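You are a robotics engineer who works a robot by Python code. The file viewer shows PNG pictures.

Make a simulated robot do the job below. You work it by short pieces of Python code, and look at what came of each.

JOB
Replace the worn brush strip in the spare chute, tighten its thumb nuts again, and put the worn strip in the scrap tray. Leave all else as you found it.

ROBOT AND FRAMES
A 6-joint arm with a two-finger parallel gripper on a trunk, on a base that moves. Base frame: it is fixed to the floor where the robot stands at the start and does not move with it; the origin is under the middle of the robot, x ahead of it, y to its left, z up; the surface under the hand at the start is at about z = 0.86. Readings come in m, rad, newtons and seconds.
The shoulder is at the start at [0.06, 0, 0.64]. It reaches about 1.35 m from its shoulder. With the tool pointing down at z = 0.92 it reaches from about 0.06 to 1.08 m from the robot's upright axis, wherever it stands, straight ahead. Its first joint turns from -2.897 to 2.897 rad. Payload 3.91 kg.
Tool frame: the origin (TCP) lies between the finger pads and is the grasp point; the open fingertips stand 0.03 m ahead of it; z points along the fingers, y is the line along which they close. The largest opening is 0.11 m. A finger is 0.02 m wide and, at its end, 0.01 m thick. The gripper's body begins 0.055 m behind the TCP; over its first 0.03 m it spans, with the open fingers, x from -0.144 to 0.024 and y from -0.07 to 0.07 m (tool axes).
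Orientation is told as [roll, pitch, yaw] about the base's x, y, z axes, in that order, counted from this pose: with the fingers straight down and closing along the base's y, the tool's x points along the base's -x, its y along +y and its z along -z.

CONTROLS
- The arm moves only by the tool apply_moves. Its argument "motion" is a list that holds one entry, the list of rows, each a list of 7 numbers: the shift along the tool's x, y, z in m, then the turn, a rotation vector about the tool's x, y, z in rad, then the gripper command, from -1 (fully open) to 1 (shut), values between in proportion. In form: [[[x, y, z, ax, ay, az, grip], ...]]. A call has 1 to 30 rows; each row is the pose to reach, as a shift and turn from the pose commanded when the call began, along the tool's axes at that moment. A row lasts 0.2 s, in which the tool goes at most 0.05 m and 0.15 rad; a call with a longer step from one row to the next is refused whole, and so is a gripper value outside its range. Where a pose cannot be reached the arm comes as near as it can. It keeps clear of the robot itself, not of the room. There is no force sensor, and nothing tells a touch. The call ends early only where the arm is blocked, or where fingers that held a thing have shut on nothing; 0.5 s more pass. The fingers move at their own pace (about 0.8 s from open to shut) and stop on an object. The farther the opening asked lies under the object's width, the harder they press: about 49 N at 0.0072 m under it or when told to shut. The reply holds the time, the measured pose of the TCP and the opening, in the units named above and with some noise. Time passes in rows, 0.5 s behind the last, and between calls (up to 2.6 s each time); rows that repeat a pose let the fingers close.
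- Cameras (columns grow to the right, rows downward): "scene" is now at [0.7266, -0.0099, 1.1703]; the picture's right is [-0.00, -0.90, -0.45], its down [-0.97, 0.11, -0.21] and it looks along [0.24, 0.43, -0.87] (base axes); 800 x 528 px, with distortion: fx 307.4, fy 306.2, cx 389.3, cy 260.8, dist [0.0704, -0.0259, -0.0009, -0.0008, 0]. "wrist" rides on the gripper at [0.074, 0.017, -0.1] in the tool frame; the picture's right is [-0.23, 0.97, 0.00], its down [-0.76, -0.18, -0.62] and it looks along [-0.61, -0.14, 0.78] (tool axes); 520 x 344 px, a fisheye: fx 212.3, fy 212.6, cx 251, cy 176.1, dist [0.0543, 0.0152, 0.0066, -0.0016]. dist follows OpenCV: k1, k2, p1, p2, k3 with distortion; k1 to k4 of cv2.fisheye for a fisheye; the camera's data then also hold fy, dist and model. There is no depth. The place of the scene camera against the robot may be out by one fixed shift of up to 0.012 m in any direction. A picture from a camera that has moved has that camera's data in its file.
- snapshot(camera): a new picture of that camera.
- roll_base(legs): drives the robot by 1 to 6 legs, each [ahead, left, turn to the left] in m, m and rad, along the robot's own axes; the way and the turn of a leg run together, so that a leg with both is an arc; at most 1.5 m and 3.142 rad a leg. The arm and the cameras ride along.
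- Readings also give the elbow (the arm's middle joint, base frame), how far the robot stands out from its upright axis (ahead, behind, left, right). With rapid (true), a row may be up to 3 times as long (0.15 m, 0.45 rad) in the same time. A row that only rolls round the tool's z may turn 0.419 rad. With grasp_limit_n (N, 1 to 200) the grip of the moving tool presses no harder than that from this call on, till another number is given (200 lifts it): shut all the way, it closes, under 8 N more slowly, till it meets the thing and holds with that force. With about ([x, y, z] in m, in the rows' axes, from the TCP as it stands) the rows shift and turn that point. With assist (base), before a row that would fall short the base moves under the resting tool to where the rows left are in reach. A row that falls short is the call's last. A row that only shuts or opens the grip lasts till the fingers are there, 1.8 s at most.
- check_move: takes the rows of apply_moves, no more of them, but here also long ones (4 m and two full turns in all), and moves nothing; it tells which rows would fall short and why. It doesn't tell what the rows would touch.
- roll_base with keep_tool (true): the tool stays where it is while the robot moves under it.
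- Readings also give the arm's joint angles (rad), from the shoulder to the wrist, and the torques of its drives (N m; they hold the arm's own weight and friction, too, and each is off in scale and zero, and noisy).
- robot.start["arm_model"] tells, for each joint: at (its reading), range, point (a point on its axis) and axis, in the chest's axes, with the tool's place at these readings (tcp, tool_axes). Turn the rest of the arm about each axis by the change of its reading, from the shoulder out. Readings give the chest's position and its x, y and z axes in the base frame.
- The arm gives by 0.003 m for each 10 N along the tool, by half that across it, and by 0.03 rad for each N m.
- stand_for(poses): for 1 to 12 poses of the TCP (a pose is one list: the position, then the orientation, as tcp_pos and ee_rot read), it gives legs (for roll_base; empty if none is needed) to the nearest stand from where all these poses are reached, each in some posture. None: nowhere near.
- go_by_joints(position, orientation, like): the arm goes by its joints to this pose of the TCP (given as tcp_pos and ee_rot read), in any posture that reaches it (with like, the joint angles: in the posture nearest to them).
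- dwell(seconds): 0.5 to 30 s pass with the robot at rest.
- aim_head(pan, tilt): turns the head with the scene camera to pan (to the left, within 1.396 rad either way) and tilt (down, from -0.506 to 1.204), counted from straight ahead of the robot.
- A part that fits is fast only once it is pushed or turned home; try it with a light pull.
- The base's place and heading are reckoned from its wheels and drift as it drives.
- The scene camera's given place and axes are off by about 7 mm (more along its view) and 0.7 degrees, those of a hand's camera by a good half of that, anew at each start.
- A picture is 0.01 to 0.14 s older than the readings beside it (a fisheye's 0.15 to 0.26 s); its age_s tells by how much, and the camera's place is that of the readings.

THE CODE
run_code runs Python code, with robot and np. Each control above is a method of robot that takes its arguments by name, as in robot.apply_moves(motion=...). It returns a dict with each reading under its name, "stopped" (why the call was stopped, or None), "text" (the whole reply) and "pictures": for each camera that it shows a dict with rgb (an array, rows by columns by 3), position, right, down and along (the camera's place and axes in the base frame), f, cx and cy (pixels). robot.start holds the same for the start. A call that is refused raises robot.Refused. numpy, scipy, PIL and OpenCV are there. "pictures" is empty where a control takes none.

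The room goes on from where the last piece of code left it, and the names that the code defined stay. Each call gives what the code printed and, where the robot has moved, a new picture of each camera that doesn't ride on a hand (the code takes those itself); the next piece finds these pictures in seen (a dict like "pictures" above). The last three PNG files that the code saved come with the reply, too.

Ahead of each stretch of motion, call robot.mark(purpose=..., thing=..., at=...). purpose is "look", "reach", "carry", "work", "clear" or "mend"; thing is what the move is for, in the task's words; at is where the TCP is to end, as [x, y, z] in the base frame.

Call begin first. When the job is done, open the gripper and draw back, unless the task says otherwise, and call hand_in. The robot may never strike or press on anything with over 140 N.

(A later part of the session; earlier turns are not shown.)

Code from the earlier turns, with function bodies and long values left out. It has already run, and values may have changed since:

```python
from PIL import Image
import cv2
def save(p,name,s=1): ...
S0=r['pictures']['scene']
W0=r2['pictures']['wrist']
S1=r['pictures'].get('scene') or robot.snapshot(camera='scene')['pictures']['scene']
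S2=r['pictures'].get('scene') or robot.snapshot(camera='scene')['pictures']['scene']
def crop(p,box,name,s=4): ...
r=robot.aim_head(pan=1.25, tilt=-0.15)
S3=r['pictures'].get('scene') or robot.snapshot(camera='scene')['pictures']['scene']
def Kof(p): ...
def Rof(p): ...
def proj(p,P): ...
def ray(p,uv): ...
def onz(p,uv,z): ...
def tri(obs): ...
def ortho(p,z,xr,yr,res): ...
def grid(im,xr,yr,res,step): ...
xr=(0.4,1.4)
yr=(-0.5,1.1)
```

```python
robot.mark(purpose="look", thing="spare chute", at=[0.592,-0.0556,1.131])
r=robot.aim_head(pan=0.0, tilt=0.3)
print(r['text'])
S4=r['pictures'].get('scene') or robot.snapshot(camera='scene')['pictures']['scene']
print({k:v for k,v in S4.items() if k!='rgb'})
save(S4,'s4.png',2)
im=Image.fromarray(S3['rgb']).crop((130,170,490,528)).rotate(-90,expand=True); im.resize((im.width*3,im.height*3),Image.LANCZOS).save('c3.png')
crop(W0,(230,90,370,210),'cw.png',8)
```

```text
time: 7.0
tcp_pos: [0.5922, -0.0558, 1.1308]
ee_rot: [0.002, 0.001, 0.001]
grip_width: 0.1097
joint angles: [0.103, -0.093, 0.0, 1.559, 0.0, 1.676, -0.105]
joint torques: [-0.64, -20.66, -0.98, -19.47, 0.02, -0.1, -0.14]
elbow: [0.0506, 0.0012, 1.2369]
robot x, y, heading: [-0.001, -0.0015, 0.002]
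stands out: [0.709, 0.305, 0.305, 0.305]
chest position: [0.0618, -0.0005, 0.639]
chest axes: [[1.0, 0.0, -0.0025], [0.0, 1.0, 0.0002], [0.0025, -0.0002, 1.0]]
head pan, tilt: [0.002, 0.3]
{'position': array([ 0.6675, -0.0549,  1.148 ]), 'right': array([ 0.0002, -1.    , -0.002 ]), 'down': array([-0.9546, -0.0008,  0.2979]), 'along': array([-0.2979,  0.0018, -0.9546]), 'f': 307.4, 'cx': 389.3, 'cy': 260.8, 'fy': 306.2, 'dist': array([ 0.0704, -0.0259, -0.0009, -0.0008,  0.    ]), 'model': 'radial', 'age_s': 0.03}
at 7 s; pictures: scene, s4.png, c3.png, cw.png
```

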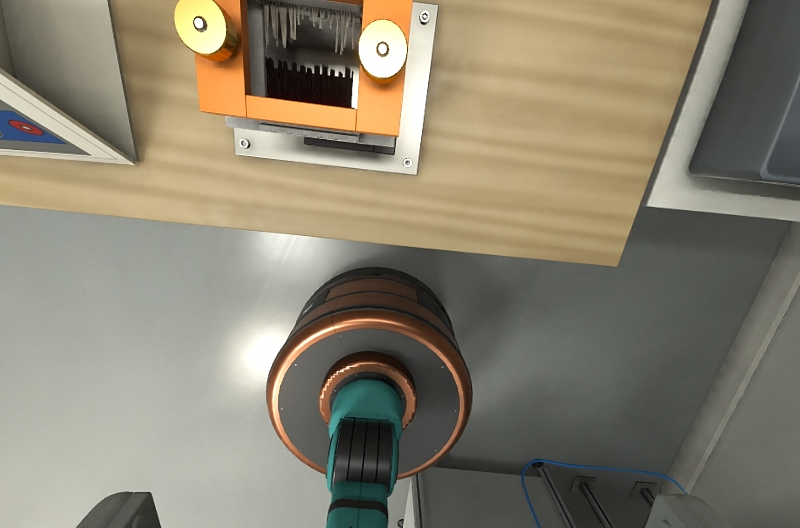

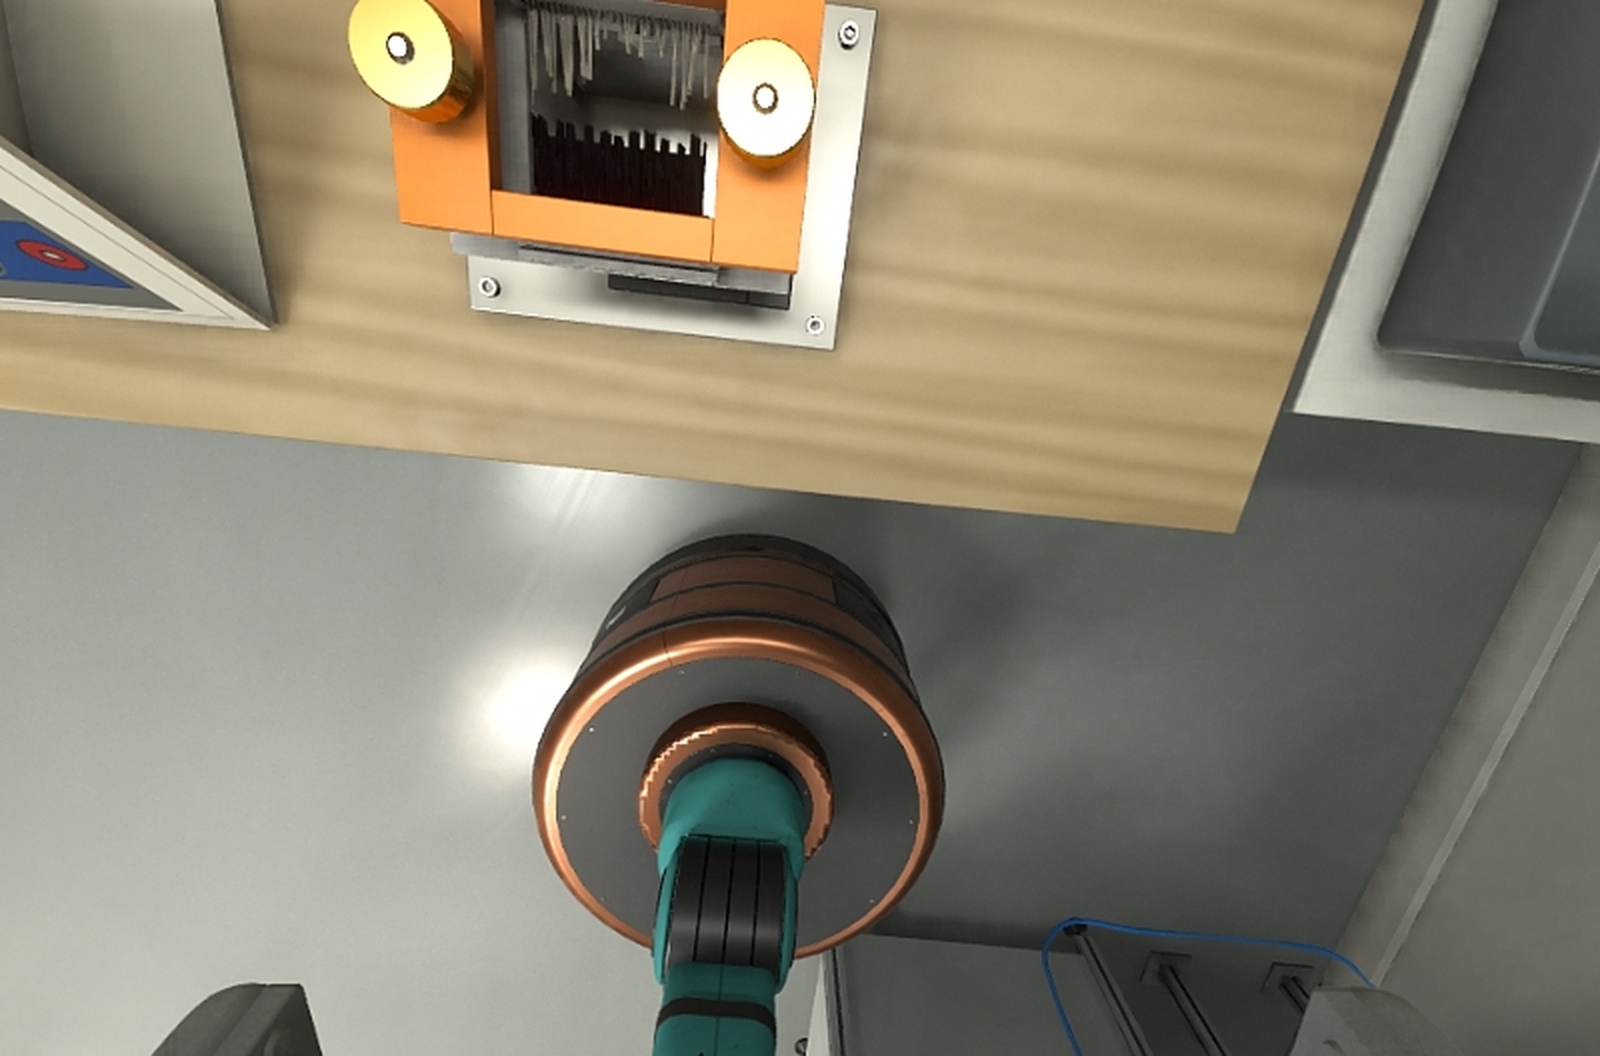

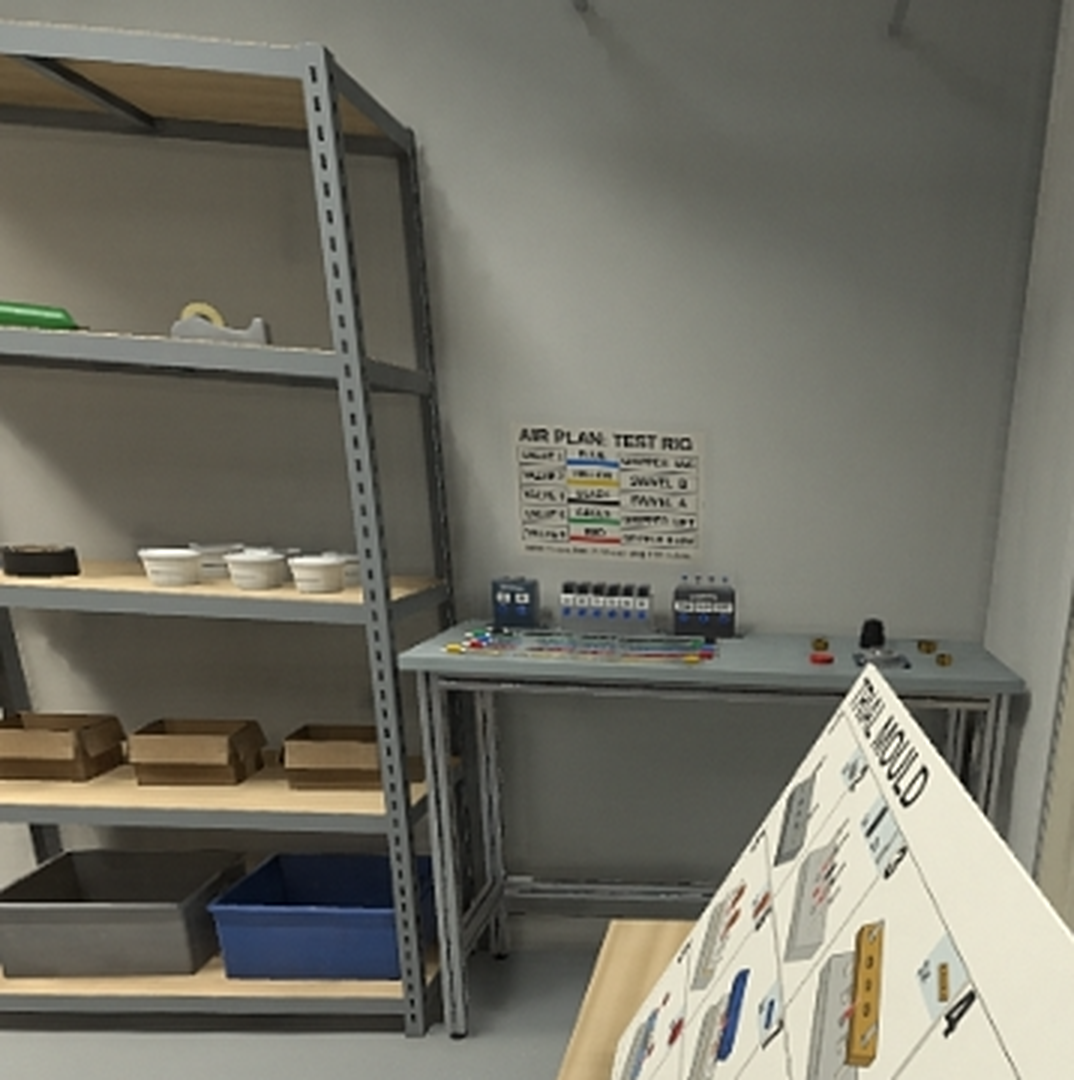

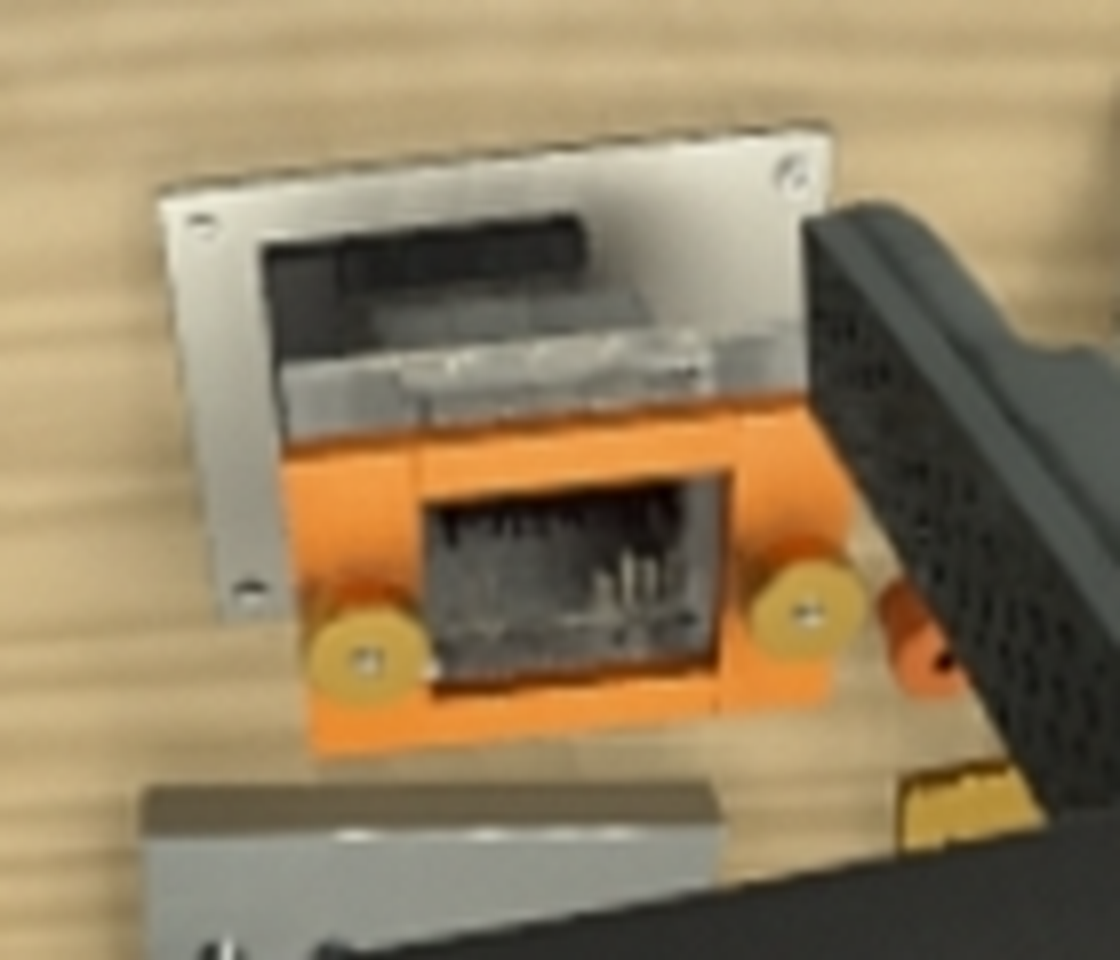

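```python
h=lambda u,v:(u/2-0.25,v/2-0.25)
w8=lambda u,v:(230+(u+.5)/8-.5,90+(v+.5)/8-.5)
OBS={
'Ln':[(S0,h(926,657)),(S1,h(939,939)),(S4,h(399,46)),(W0,w8(808,612))],
'Rn':[(S0,h(1285,693)),(S1,h(1333,1011)),(S4,h(765,97)),(W0,w8(368,660))],
'sNL':[(S4,h(488,287)),(W0,w8(792,174))],
'sNR':[(S4,h(814,325)),(S2,h(64,818)),(W0,w8(200,228))],
'sFR':[(S4,h(848,33)),(S2,h(169,510)),(S1,h(1312,802)),(W0,w8(250,596))],
'pFR':[(S0,h(1318,535)),(S1,h(1336,780)),(S2,h(213,492)),(S4,h(877,9))],
'pNR':[(S0,h(1348,879)),(S2,h(97,846)),(S4,h(833,349)),(W0,w8(160,198))],
'pNL':[(S0,h(899,786)),(S4,h(472,309)),(W0,w8(829,130))],
'pFL':[(S0,h(911,534)),(S1,h(914,755))],
'fNL':[(S0,h(896,766)),(S4,h(401,223))],
'fNR':[(S0,h(1343,850)),(S4,h(797,271)),(W0,w8(281,458))],
'fFL':[(S0,h(906,552)),(S1,h(910,799))],
'fFR':[(S0,h(1321,561)),(W0,w8(314,758))],
'iNL':[(S0,h(975,742)),(S4,h(492,190)),(W0,w8(735,468))],
'iNR':[(S0,h(1215,783)),(S4,h(714,218)),(W0,w8(421,502))],
'iFL':[(S0,h(978,588)),(S1,h(990,844)),(W0,w8(720,676))],
'iFR':[(S0,h(1205,597)),(S1,h(1228,872)),(W0,w8(433,703))],
'tblNR':[(S2,h(640,953)),(S4,h(1236,533)),(W0,h(277,199))],
'b1top':[(S0,h(173,248)),(S1,h(221,556)),(S3,h(1058,211))],
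'b1bot':[(S0,h(741,793)),(S4,h(272,329))],
'orange':[(S0,h(829,486)),(S1,h(828,702))],
'gNR':[(S0,h(1432,368)),(S1,h(1402,613)),(S2,h(349,369))],
'gFR':[(S1,h(1364,393)),(S2,h(434,185))],
'gpin':[(S0,h(1438,121)),(S1,h(1350,413)),(S2,h(341,145))],
'y1':[(S0,h(646,383)),(S1,h(648,587)),(S3,h(1331,228))],
'y2':[(S0,h(688,373)),(S1,h(689,578)),(S3,h(1417,184))],
'trayNL':[(S0,h(375,222)),(S1,h(412,437)),(S3,h(948,207))],
'trayFL':[(S0,h(397,104)),(S1,h(445,343)),(S3,h(946,85))],
'b2botL':[(S0,h(546,266)),(S1,h(563,476)),(S3,h(1139,155))],
'tblFL':[(S0,h(331,124)),(S1,h(387,352)),(S3,h(887,143))],
'tblNL':[(S0,h(175,731)),(S1,h(94,971)),(S3,h(873,648))],
}
for k,o in OBS.items():
    X,e=tri(o); print(k,X,np.array(e).tolist())
```

```text
Ln [0.7316 0.0396 0.9655] [[-1.0, -0.3], [-0.3, -0.5], [-4.9, -0.6], [-1.7, -0.3]]
Rn [ 0.7224 -0.049   0.9679] [[-1.2, 0.2], [0.8, 0.9], [-4.3, -2.3], [-1.6, -0.1]]
sNL [0.6839 0.0703 0.8642] [[-1.9, -0.6], [-0.7, -0.2]]
sNR [ 0.6701 -0.0687  0.8649] [[-1.0, -0.9], [-1.4, 0.6], [-0.8, -0.1]]
sFR [ 0.7721 -0.0787  0.8681] [[-1.8, -1.7], [-1.3, 0.3], [-0.1, -0.1], [-1.0, -0.1]]
pFR [ 0.7802 -0.0896  0.8635] [[0.8, -0.9], [0.5, -0.9], [0.5, 1.9], [-1.8, -0.3]]
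pNR [ 0.6601 -0.0768  0.8659] [[0.4, -1.5], [-3.6, 1.8], [-1.4, -0.8], [-1.3, -0.2]]
pNL [0.6749 0.0799 0.8625] [[0.1, -0.3], [-2.7, -0.4], [-1.0, -0.3]]
pFL [0.7964 0.0684 0.8603] [[-0.4, -0.1], [0.5, 0.1]]
fNL [0.6954 0.056  0.9456] [[0.6, -0.6], [-0.8, 0.6]]
fNR [ 0.6843 -0.0578  0.9509] [[-0.3, 0.5], [-3.4, -0.9], [-1.4, 0.1]]
fFL [0.7697 0.048  0.9497] [[-0.3, -0.0], [0.4, 0.1]]
fFR [ 0.7562 -0.0635  0.9562] [[-2.7, 0.7], [-0.6, 0.3]]
iNL [0.7048 0.0291 0.9499] [[-1.0, -0.1], [-5.2, -1.7], [-2.0, -0.4]]
iNR [ 0.698  -0.0335  0.9532] [[-0.2, 0.5], [-4.6, -1.6], [-1.8, -0.1]]
iFL [0.7551 0.024  0.9536] [[-1.9, -0.9], [-1.9, 1.4], [-1.4, 0.1]]
iFR [ 0.7489 -0.0374  0.9538] [[-2.9, -0.7], [-1.3, 1.6], [-1.2, 0.4]]
tblNR [ 0.5748 -0.2724  0.8611] [[-0.8, 2.0], [0.5, -2.3], [-0.4, -0.2]]
b1top [0.8123 0.1521 1.1234] [[-1.9, -0.5], [2.3, 1.6], [-0.8, -1.2]]
b1bot [0.6643 0.1682 0.8567] [[0.8, -0.7], [-1.0, 0.8]]
orange [0.821  0.104  0.8838] [[-0.3, -0.0], [0.3, 0.0]]
gNR [ 0.8335 -0.1232  0.8832] [[-0.7, -1.2], [0.6, -0.2], [-0.3, 1.2]]
gFR [ 0.9282 -0.1446  0.8854] [[0.1, -0.8], [-0.3, 0.6]]
gpin [ 0.8847 -0.1124  0.9477] [[-0.5, -1.3], [0.5, -0.5], [-0.3, 1.6]]
y1 [0.9133 0.2382 0.8715] [[-0.4, 0.7], [0.6, 0.6], [-0.5, -1.7]]
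y2 [0.9129 0.2043 0.8721] [[-0.4, 0.6], [0.6, 0.8], [-0.7, -1.9]]
trayNL [1.1072 0.5119 0.9031] [[-0.2, 0.8], [0.4, 0.7], [-0.5, -1.3]]
trayFL [1.2234 0.5032 0.9061] [[-1.2, 0.4], [1.0, -0.0], [0.0, -0.4]]
b2botL [1.0285 0.3349 0.8759] [[-0.3, 0.6], [0.5, 0.8], [-0.5, -1.6]]
tblFL [1.303  0.6696 0.8781] [[-0.3, -0.1], [0.4, 0.4], [-0.2, -0.3]]
tblNL [0.6773 0.7727 0.8598] [[-0.6, 0.6], [0.7, 0.2], [-0.1, -0.6]]
at 7 s; pictures: none, as the robot has not moved
```

```python
from scipy.spatial.transform import Rotation as Ro
R0=np.diag([-1.,1,-1])
def Rt(e): return Ro.from_euler('xyz',e).as_matrix()@R0
def G(w): return float(np.clip(1-2*w/0.11,-1,1))
CMD={'p':np.array([0.5922,-0.0557,1.1309]),'e':np.array([0.,0,0]),'w':0.11}
LAST={}
def send(poses,quiet=False,**kw):
    # poses: list of 7-vectors [x,y,z,roll,pitch,yaw,width] in the base frame
    global LAST
    Rc=Rt(CMD['e']); rows=[]
    for q in poses:
        q=np.asarray(q,float)
        rows.append([*map(float,Rc.T@(q[:3]-CMD['p'])),*map(float,Ro.from_matrix(Rc.T@Rt(q[3:6])).as_rotvec()),G(q[6])])
    r=robot.apply_moves(motion=[rows],**kw)
    q=np.asarray(poses[-1],float); CMD.update(p=q[:3].copy(),e=q[3:6].copy(),w=q[6]); LAST=r
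    if not quiet or r['stopped']: print('t',r['time'],'stop',r['stopped'],'tcp',r['tcp_pos'],'rot',r['ee_rot'],'w',r['grip_width'],'err',np.round(np.array(r['tcp_pos'])-q[:3],4),'\n   q',r['joint angles'],'tau',r['joint torques'])
    return r
def cur(): return np.array([*CMD['p'],*CMD['e'],CMD['w']])
def P(p=None,yaw=None,w=None,z=None,e=None,base=None):
    q=(cur() if base is None else np.array(base,float)).copy()
    if p is not None: q[:len(p)]=p
    if z is not None: q[2]=z
    if e is not None: q[3:6]=e
    if yaw is not None: q[5]=yaw
    if w is not None: q[6]=w
    return q
def seg(a,b,v=0.035,om=0.14,n=None):
    if n is None: n=int(max(1,np.ceil(np.linalg.norm(b[:3]-a[:3])/v-1e-9),np.ceil(np.linalg.norm(b[3:6]-a[3:6])/om-1e-9)))
    return [a+(b-a)*(i+1)/n for i in range(n)]
def curve(pts,v=0.035,om=0.13,rad=0.04):
    # rounded polyline from the current pose, eased at both ends
    pts=[cur()]+[np.array(p,float) for p in pts]; dense=[pts[0]]
    for i in range(1,len(pts)-1):
        a,b,c=pts[i-1:i+2]; la=np.linalg.norm((a-b)[:3]); lc=np.linalg.norm((c-b)[:3])
        s=b+(a-b)*min(.5,rad/max(la,1e-6)); t=b+(c-b)*min(.5,rad/max(lc,1e-6))
        for u in np.linspace(0,1,12): dense.append((1-u)**2*s+2*u*(1-u)*b+u*u*t)
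    dense.append(pts[-1]); D=np.array(dense); d=np.diff(D,axis=0)
    c=np.concatenate([[0],np.cumsum(np.maximum(np.linalg.norm(d[:,:3],axis=1)/v,np.linalg.norm(d[:,3:6],axis=1)/om)+1e-9)])
    n=int(np.ceil(c[-1]+1)); wts=np.ones(n); wts[0]=wts[-1]=0.5
    s=np.cumsum(wts)/wts.sum()*c[-1]
    return [np.array([np.interp(x,c,D[:,k]) for k in range(7)]) for x in s]
def snap(tag=None,s=2):
    a=robot.snapshot(camera='scene')['pictures']['scene']; b=robot.snapshot(camera='wrist')['pictures']['wrist']
    for p in (a,b):
        p['tcp']=np.array(LAST['tcp_pos']); p['rot']=np.array(LAST['ee_rot']); p['head']=np.array(LAST['head pan, tilt'])
    if tag: save(a,'s.png',s); save(b,'w.png',s)
    return a,b
robot.mark(purpose="reach", thing="right thumb nut", at=[0.722,-0.049,0.985])
r=send(curve([P([0.7224,-0.049,1.045],w=0.05)]))
print(r['text'])
S5,W5=snap(1)
print({k:v for k,v in S5.items() if k!='rgb'})
```

```text
t 9.4 stop None tcp [0.7163, -0.0475, 1.0456] rot [0.002, -0.002, 0.002] w 0.0501 err [-0.0061  0.0015  0.0006] 
   q [0.073, 0.101, 0.0, 1.503, 0.0, 1.532, -0.073] tau [-1.01, -33.0, -1.1, -19.37, -0.01, -0.01, -0.08]
time: 9.4
tcp_pos: [0.7163, -0.0475, 1.0456]
ee_rot: [0.002, -0.002, 0.002]
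grip_width: 0.0501
joint angles: [0.073, 0.101, 0.0, 1.503, 0.0, 1.532, -0.073]
joint torques: [-1.01, -33.0, -1.1, -19.37, -0.01, -0.01, -0.08]
elbow: [0.1666, -0.0078, 1.2236]
joints allow a turn about the tool's z of: [2.967, -2.793]
robot x, y, heading: [-0.001, -0.0015, 0.002]
stands out: [0.834, 0.305, 0.305, 0.305]
chest position: [0.0613, 0.0004, 0.6386]
chest axes: [[1.0, 0.0, -0.0035], [0.0, 1.0, 0.0002], [0.0035, -0.0002, 1.0]]
head pan, tilt: [0.002, 0.3]
{'position': array([ 0.7933, -0.0484,  1.0624]), 'right': array([-0.0002, -1.    , -0.0016]), 'down': array([-0.9556, -0.0003,  0.2947]), 'along': array([-0.2947,  0.0015, -0.9556]), 'f': 307.4, 'cx': 389.3, 'cy': 260.8, 'fy': 306.2, 'dist': array([ 0.0704, -0.0259, -0.0009, -0.0008,  0.    ]), 'model': 'radial', 'age_s': 0.034, 'tcp': array([ 0.7163, -0.0475,  1.0456]), 'rot': array([ 0.002, -0.002,  0.002]), 'head': array([0.002, 0.3  ])}
at 9 s; pictures: scene, s.png, w.png
```

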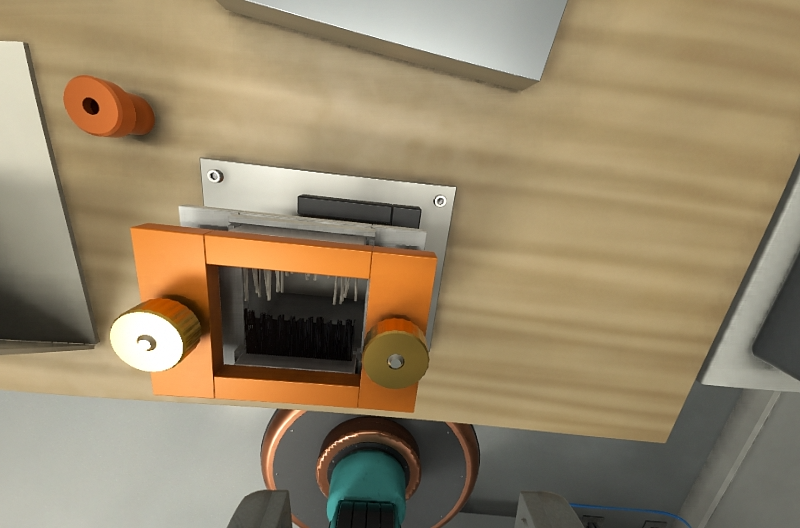

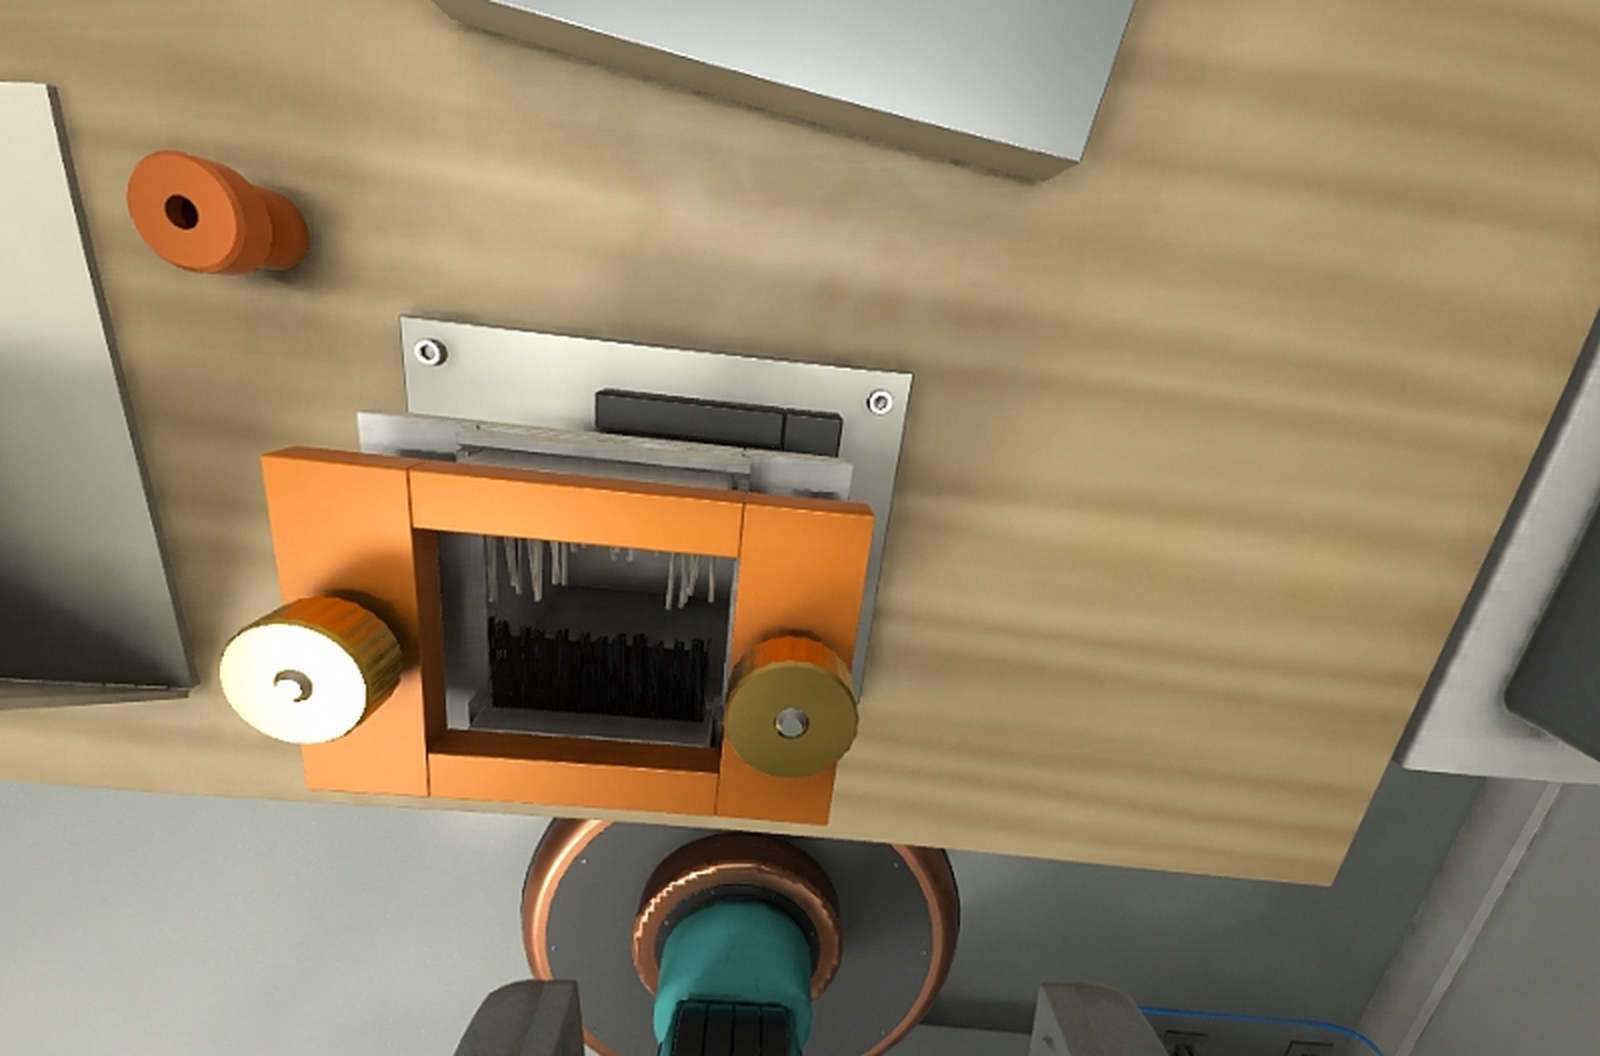

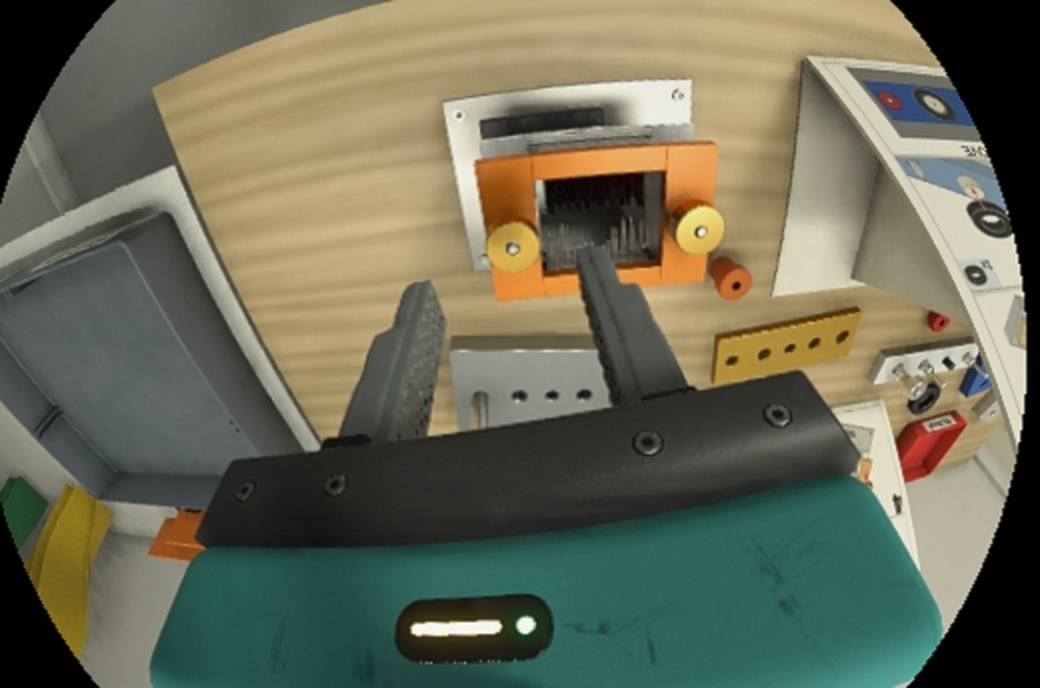

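```python
print(r['pictures'].keys())
for k,p in r['pictures'].items(): print(k,p['position'],p['along'])
print('S5',S5['position'],'W5',W5['position'],W5['along'])
print('seen',seen['scene']['position'])
rr=robot.snapshot(camera='scene'); print(rr.keys(), rr['pictures']['scene']['position'],rr['pictures']['scene']['along'])
rr=robot.snapshot(camera='wrist'); print(rr['pictures']['wrist']['position'],rr['pictures']['wrist']['along'])
c=robot.check_move(motion=[[[0,0,0,0,0,0,G(0.05)]]]); print(c)
S5,W5=snap()
crop(S5,(90,140,470,430),'a.png',4); crop(W5,(200,20,390,180),'b.png',8)
```

```text
dict_keys([])
S5 [ 0.7933 -0.0484  1.0624] W5 [ 0.644  -0.0314  1.145 ] [ 0.6076 -0.1404 -0.7818]
seen [ 0.7933 -0.0484  1.0624]
dict_keys(['stopped', 'text', 'taken', 'pictures']) [ 0.7933 -0.0484  1.0624] [-0.2947  0.0015 -0.9556]
[ 0.644  -0.0314  1.145 ] [ 0.6076 -0.1404 -0.7818]
{'stopped': None, 'text': 'every row is in reach', 'every row is in reach': '', 'pictures': {}}
at 9 s; pictures: scene, a.png, b.png
```

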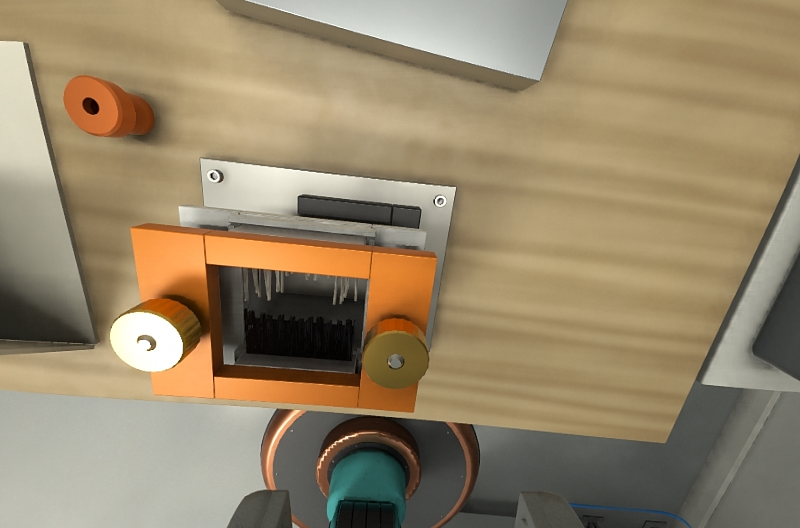

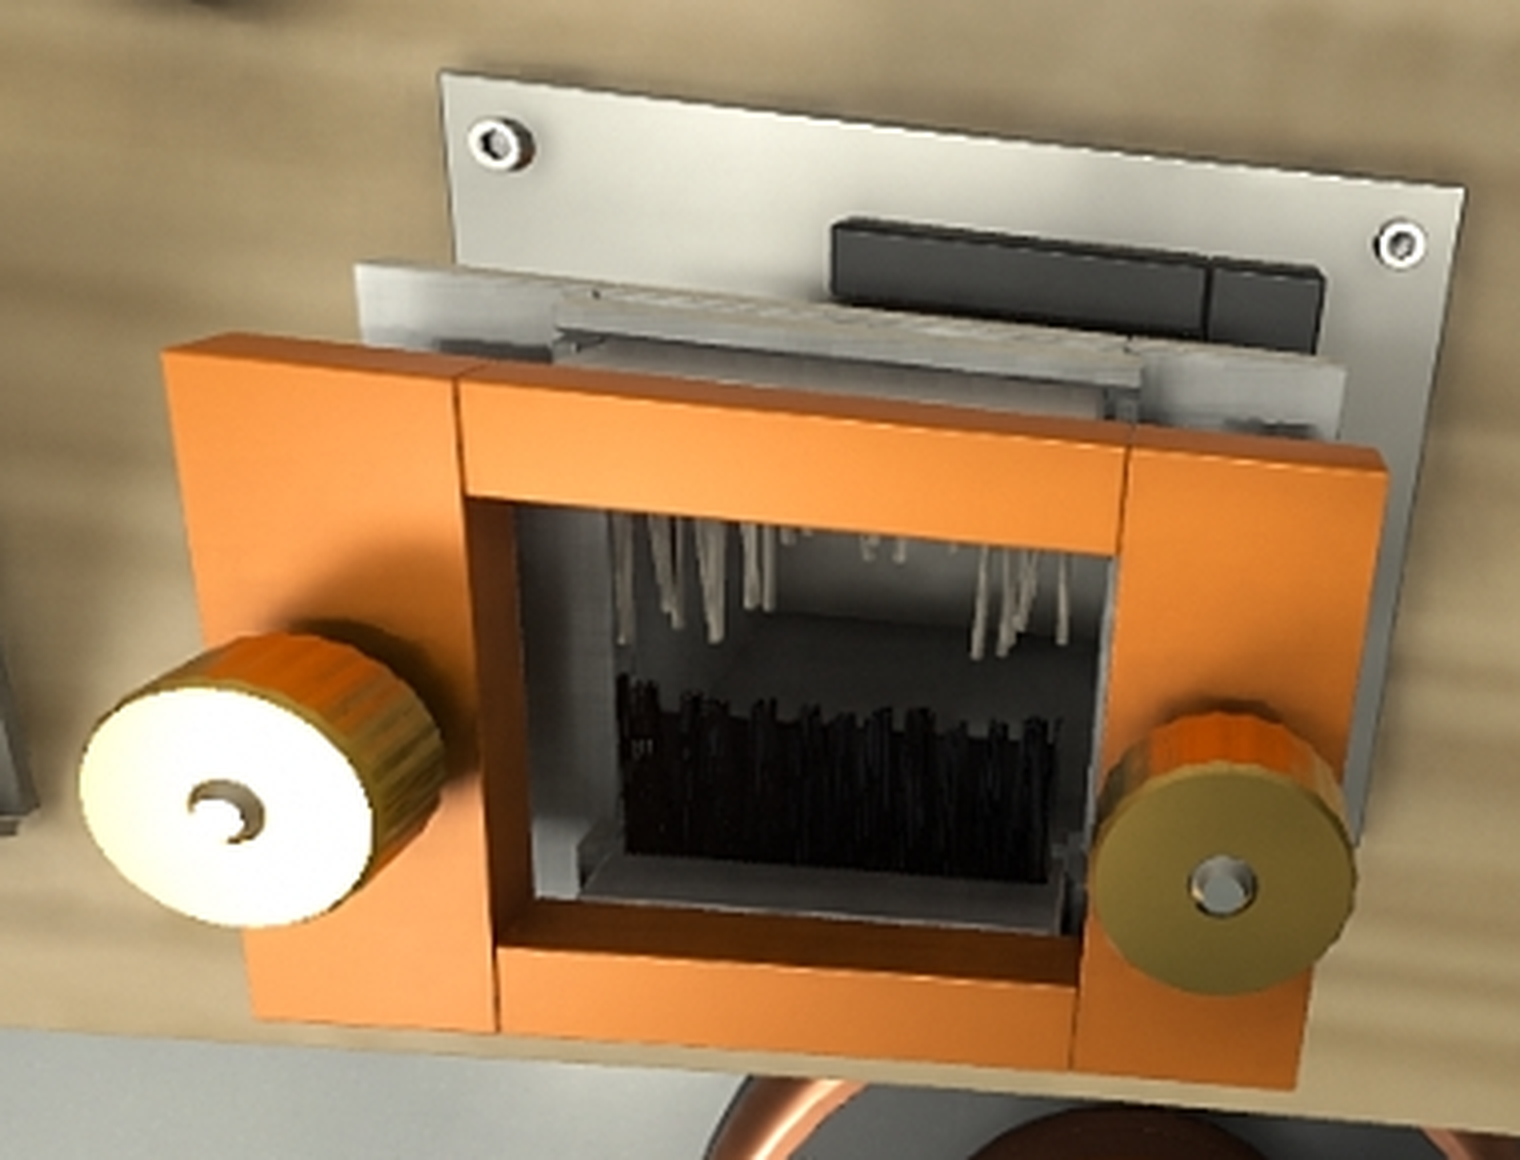

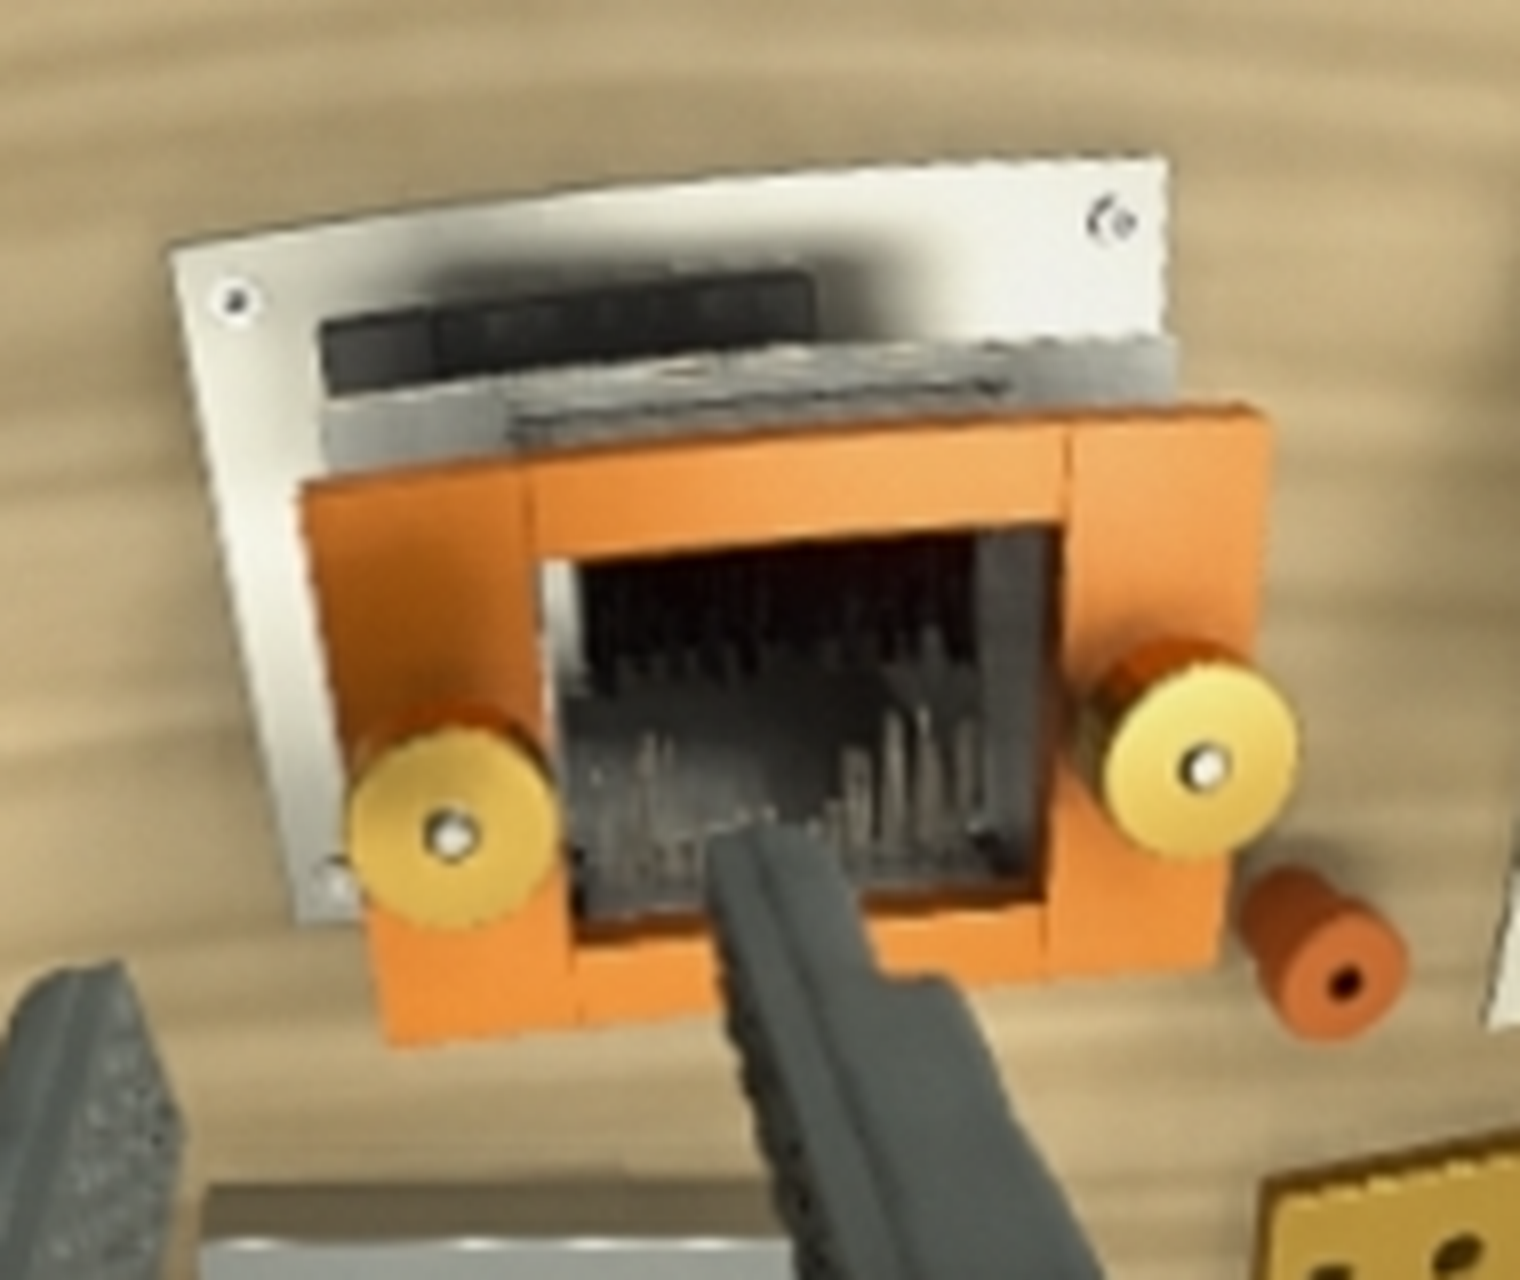

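```python
from scipy.optimize import least_squares
def cc(x0,y0,s): return lambda u,v:(x0+(u+.5)/s-.5,y0+(v+.5)/s-.5)
a=cc(90,140,4); b=cc(200,20,8)
add={'Ln':[(S5,a(216,821)),(W5,b(1208,768))],'Rn':[(S5,a(1222,890)),(W5,b(451,839))],
'sNL':[(W5,b(1113,221))],'sNR':[(W5,b(235,302))],'sFR':[(S5,a(1402,244))],
'pFR':[(S5,a(1466,188))],'pFL':[(S5,a(441,71))],'pNR':[(W5,b(170,250))],'pNL':[(W5,b(1169,156))],
'fNL':[(S5,a(254,1016)),(W5,b(1272,420))],'fNR':[(S5,a(1296,1090)),(W5,b(300,494))],
'fFL':[(S5,a(163,352)),(W5,b(1221,967))],'fFR':[(S5,a(1389,471)),(W5,b(388,1050))],
'iNL':[(S5,a(497,946)),(W5,b(1066,524))],'iNR':[(S5,a(1077,987)),(W5,b(535,561))],
'iFL':[(S5,a(466,495)),(W5,b(1048,901))],'iFR':[(S5,a(1119,556)),(W5,b(573,947))],
'tblNR':[(S5,h(1331,885)),(W5,h(153,90))],'orange':[(S5,h(181,211)),(W5,b(1345,984))],
'gNR':[(S5,h(1080,161))],'b1bot':[(S5,h(190,696)),(W5,h(803,57))]}
for k,v in add.items(): OBS[k]=OBS[k]+v
OBS['sFL']=[(S1,h(933,776)),(S5,a(495,143))]
CAL={'radial':np.zeros(6),'fisheye':np.zeros(6),'shift':np.zeros(3)}
Rw_tool=Rof(W0)@Rt([0.002,0.001,0.001])   # rows: camera axes in the tool frame
pw_tool=Rt([0.002,0.001,0.001]).T@(W0['position']-np.array([0.5921,-0.0557,1.1309]))
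print(Rw_tool,pw_tool)
def toolpose(W):
    R=Rof(W).T@Rw_tool; return W['position']-R@pw_tool, Ro.from_matrix(R@R0).as_euler('xyz')
print(toolpose(W5))
def fix(p,cal=None):
    cal=cal or CAL; c=cal[p['model']]; R=Rof(p); q=dict(p)
    q['position']=p['position']+R.T@c[:3]
    if p['model']=='radial': q['position']=q['position']+cal['shift']
    Rn=Ro.from_rotvec(c[3:]).as_matrix()@R
    q['right'],q['down'],q['along']=Rn; return q
def BA(OBS,show=True):
    keys=list(OBS); X0=np.array([tri([(fix(p),uv) for p,uv in OBS[k]])[0] for k in keys])
    cams={}
    for i,k in enumerate(keys):
        for p,uv in OBS[k]: cams.setdefault(id(p),[p,[],[]]); cams[id(p)][1].append(i); cams[id(p)][2].append(uv)
    def f(x):
        cal={'radial':x[:6],'fisheye':x[6:12],'shift':x[12:15]}; X=x[15:].reshape(-1,3); out=[]
        for p,ii,uv in cams.values(): out.append((proj(fix(p,cal),X[ii])-np.array(uv)).ravel())
        out.append(0.4*x[:15]/np.array([.005,.005,.008,.01,.01,.01,.003,.003,.004,.006,.006,.006,.006,.006,.006]))
        return np.concatenate(out)
    s=least_squares(f,np.concatenate([CAL['radial'],CAL['fisheye'],CAL['shift'],X0.ravel()]),loss='soft_l1',f_scale=0.7,x_scale=0.001)
    x=s.x; CAL.update(radial=x[:6],fisheye=x[6:12],shift=x[12:15])
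    C=np.linalg.inv(s.jac.T@s.jac)*0.4**2; sd=np.sqrt(np.diag(C))
    print(CAL,'rms',np.sqrt(np.mean(s.fun**2)),sd[:15])
    X=dict(zip(keys,x[15:].reshape(-1,3)))
    if show:
        for i,k in enumerate(keys): print(k,X[k],sd[15+3*i:18+3*i],round(max(np.abs(proj(fix(p),X[k])[0]-uv).max() for p,uv in OBS[k]),1))
    return X
PT=BA(OBS)
```

```text
[[-0.2268  0.9739  0.0028]
 [-0.7614 -0.1756 -0.624 ]
 [-0.6073 -0.1437  0.7814]] [ 0.074   0.0177 -0.1001]
(array([ 0.718 , -0.0487,  1.0449]), array([ 0.0042, -0.0004,  0.    ]))
{'radial': array([ 0.0005,  0.0012,  0.    ,  0.0057, -0.0047,  0.0055]), 'fisheye': array([-0.0017, -0.0005, -0.0001, -0.0044, -0.0061, -0.0026]), 'shift': array([0.0034, 0.0066, 0.002 ])} rms 0.3744067587677007 [0.0003 0.0004 0.0001 0.0009 0.0009 0.0003 0.003  0.0027 0.0034 0.0017
 0.0015 0.0016 0.003  0.003  0.0031]
Ln [0.7324 0.0443 0.9658] [0.003  0.003  0.0031] 0.7
Rn [ 0.724  -0.0451  0.9651] [0.003  0.003  0.0031] 1.0
sNL [0.6832 0.0749 0.8639] [0.003  0.0032 0.0039] 0.8
sNR [ 0.6699 -0.0647  0.8642] [0.003  0.003  0.0033] 0.8
sFR [ 0.7733 -0.0747  0.866 ] [0.003  0.003  0.0032] 0.6
pFR [ 0.7816 -0.085   0.8635] [0.003  0.003  0.0032] 0.6
pNR [ 0.6597 -0.0734  0.8631] [0.003  0.003  0.0032] 0.4
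pNL [0.6744 0.0853 0.8598] [0.003  0.0031 0.0035] 0.9
pFL [0.7971 0.0731 0.8613] [0.003  0.0031 0.0033] 0.2
fNL [0.6961 0.0611 0.9478] [0.003  0.003  0.0032] 0.3
fNR [ 0.6852 -0.0543  0.9481] [0.003  0.003  0.0032] 0.6
fFL [0.771  0.0537 0.9478] [0.003  0.003  0.0032] 1.1
fFR [ 0.7601 -0.0618  0.9478] [0.003  0.003  0.0032] 0.6
iNL [0.7053 0.0337 0.9482] [0.003  0.003  0.0032] 0.6
iNR [ 0.6992 -0.0296  0.9483] [0.003  0.003  0.0032] 0.4
iFL [0.757  0.029  0.9476] [0.003  0.003  0.0032] 0.7
iFR [ 0.751  -0.0345  0.9475] [0.003  0.003  0.0032] 0.9
tblNR [ 0.5732 -0.2726  0.8574] [0.0031 0.0031 0.0032] 1.6
b1top [0.8144 0.1602 1.1228] [0.003  0.003  0.0032] 2.0
b1bot [0.664  0.17   0.8617] [0.003  0.0031 0.0032] 0.6
orange [0.8208 0.1083 0.886 ] [0.003  0.0031 0.0032] 0.4
gNR [ 0.8356 -0.119   0.8826] [0.003  0.003  0.0033] 0.4
gFR [ 0.9317 -0.1408  0.8825] [0.0031 0.0031 0.0035] 0.1
gpin [ 0.8878 -0.1077  0.9465] [0.0031 0.003  0.0032] 0.2
y1 [0.9163 0.2472 0.8666] [0.0033 0.0033 0.0039] 0.2
y2 [0.9159 0.2126 0.8677] [0.0033 0.0032 0.0039] 0.2
trayNL [1.1168 0.5336 0.8924] [0.0052 0.0065 0.0047] 0.3
trayFL [1.2423 0.531  0.8918] [0.0089 0.009  0.006 ] 0.9
b2botL [1.0348 0.3485 0.8679] [0.0039 0.004  0.0042] 0.1
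tblFL [1.3245 0.7055 0.861 ] [0.0103 0.0122 0.0065] 0.7
tblNL [0.674  0.7831 0.8539] [0.0032 0.0114 0.0057] 0.2
sFL [0.7869 0.0638 0.8672] [0.003  0.0031 0.0035] 0.4
at 9 s; pictures: none, as the robot has not moved
```

```python
CMD['p']=np.array([0.7183,-0.0486,1.0452])
r=robot.aim_head(pan=0.0,tilt=0.5)
robot.mark(purpose="reach", thing="right thumb nut", at=[0.724,-0.045,0.982])
tgt=P([0.724,-0.045,1.008],yaw=-2.75,w=0.045)
r=send(curve([tgt],om=0.145))
print(r['text'])
S6,W6=snap(1)
print({k:v for k,v in S6.items() if k!='rgb'}); print(toolpose(W6))
```

```text
t 15.1 stop None tcp [0.7255, -0.0449, 1.0088] rot [0.0, -0.001, -2.747] w 0.0439 err [0.0015 0.0001 0.0008] 
   q [0.066, 0.115, 0.0, 1.552, 0.0, 1.471, 2.681] tau [-0.33, -33.91, -1.03, -19.36, 0.0, 0.17, -0.17]
time: 15.1
tcp_pos: [0.7255, -0.0449, 1.0088]
ee_rot: [0.0, -0.001, -2.747]
grip_width: 0.0439
joint angles: [0.066, 0.115, 0.0, 1.552, 0.0, 1.471, 2.681]
joint torques: [-0.33, -33.91, -1.03, -19.36, 0.0, 0.17, -0.17]
elbow: [0.1733, -0.0081, 1.2245]
joints allow a turn about the tool's z of: [0.175, -5.585]
robot x, y, heading: [-0.001, -0.0015, 0.002]
stands out: [0.824, 0.305, 0.305, 0.305]
chest position: [0.0614, 0.0004, 0.6386]
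chest axes: [[1.0, 0.0, -0.0036], [0.0, 1.0, 0.0002], [0.0036, -0.0002, 1.0]]
head pan, tilt: [0.002, 0.501]
{'position': array([ 0.6761, -0.0654,  1.0301]), 'right': array([-0.3838,  0.9234, -0.0019]), 'down': array([0.8103, 0.3378, 0.4789]), 'along': array([ 0.4428,  0.1823, -0.8779]), 'f': 307.4, 'cx': 389.3, 'cy': 260.8, 'fy': 306.2, 'dist': array([ 0.0704, -0.0259, -0.0009, -0.0008,  0.    ]), 'model': 'radial', 'age_s': 0.026, 'tcp': array([ 0.7255, -0.0449,  1.0088]), 'rot': array([ 0.   , -0.001, -2.747]), 'head': array([0.002, 0.501])}
(array([ 0.7257, -0.0447,  1.0073]), array([ 0.0031, -0.0007, -2.7492]))
at 15 s; pictures: scene, s.png, w.png
```

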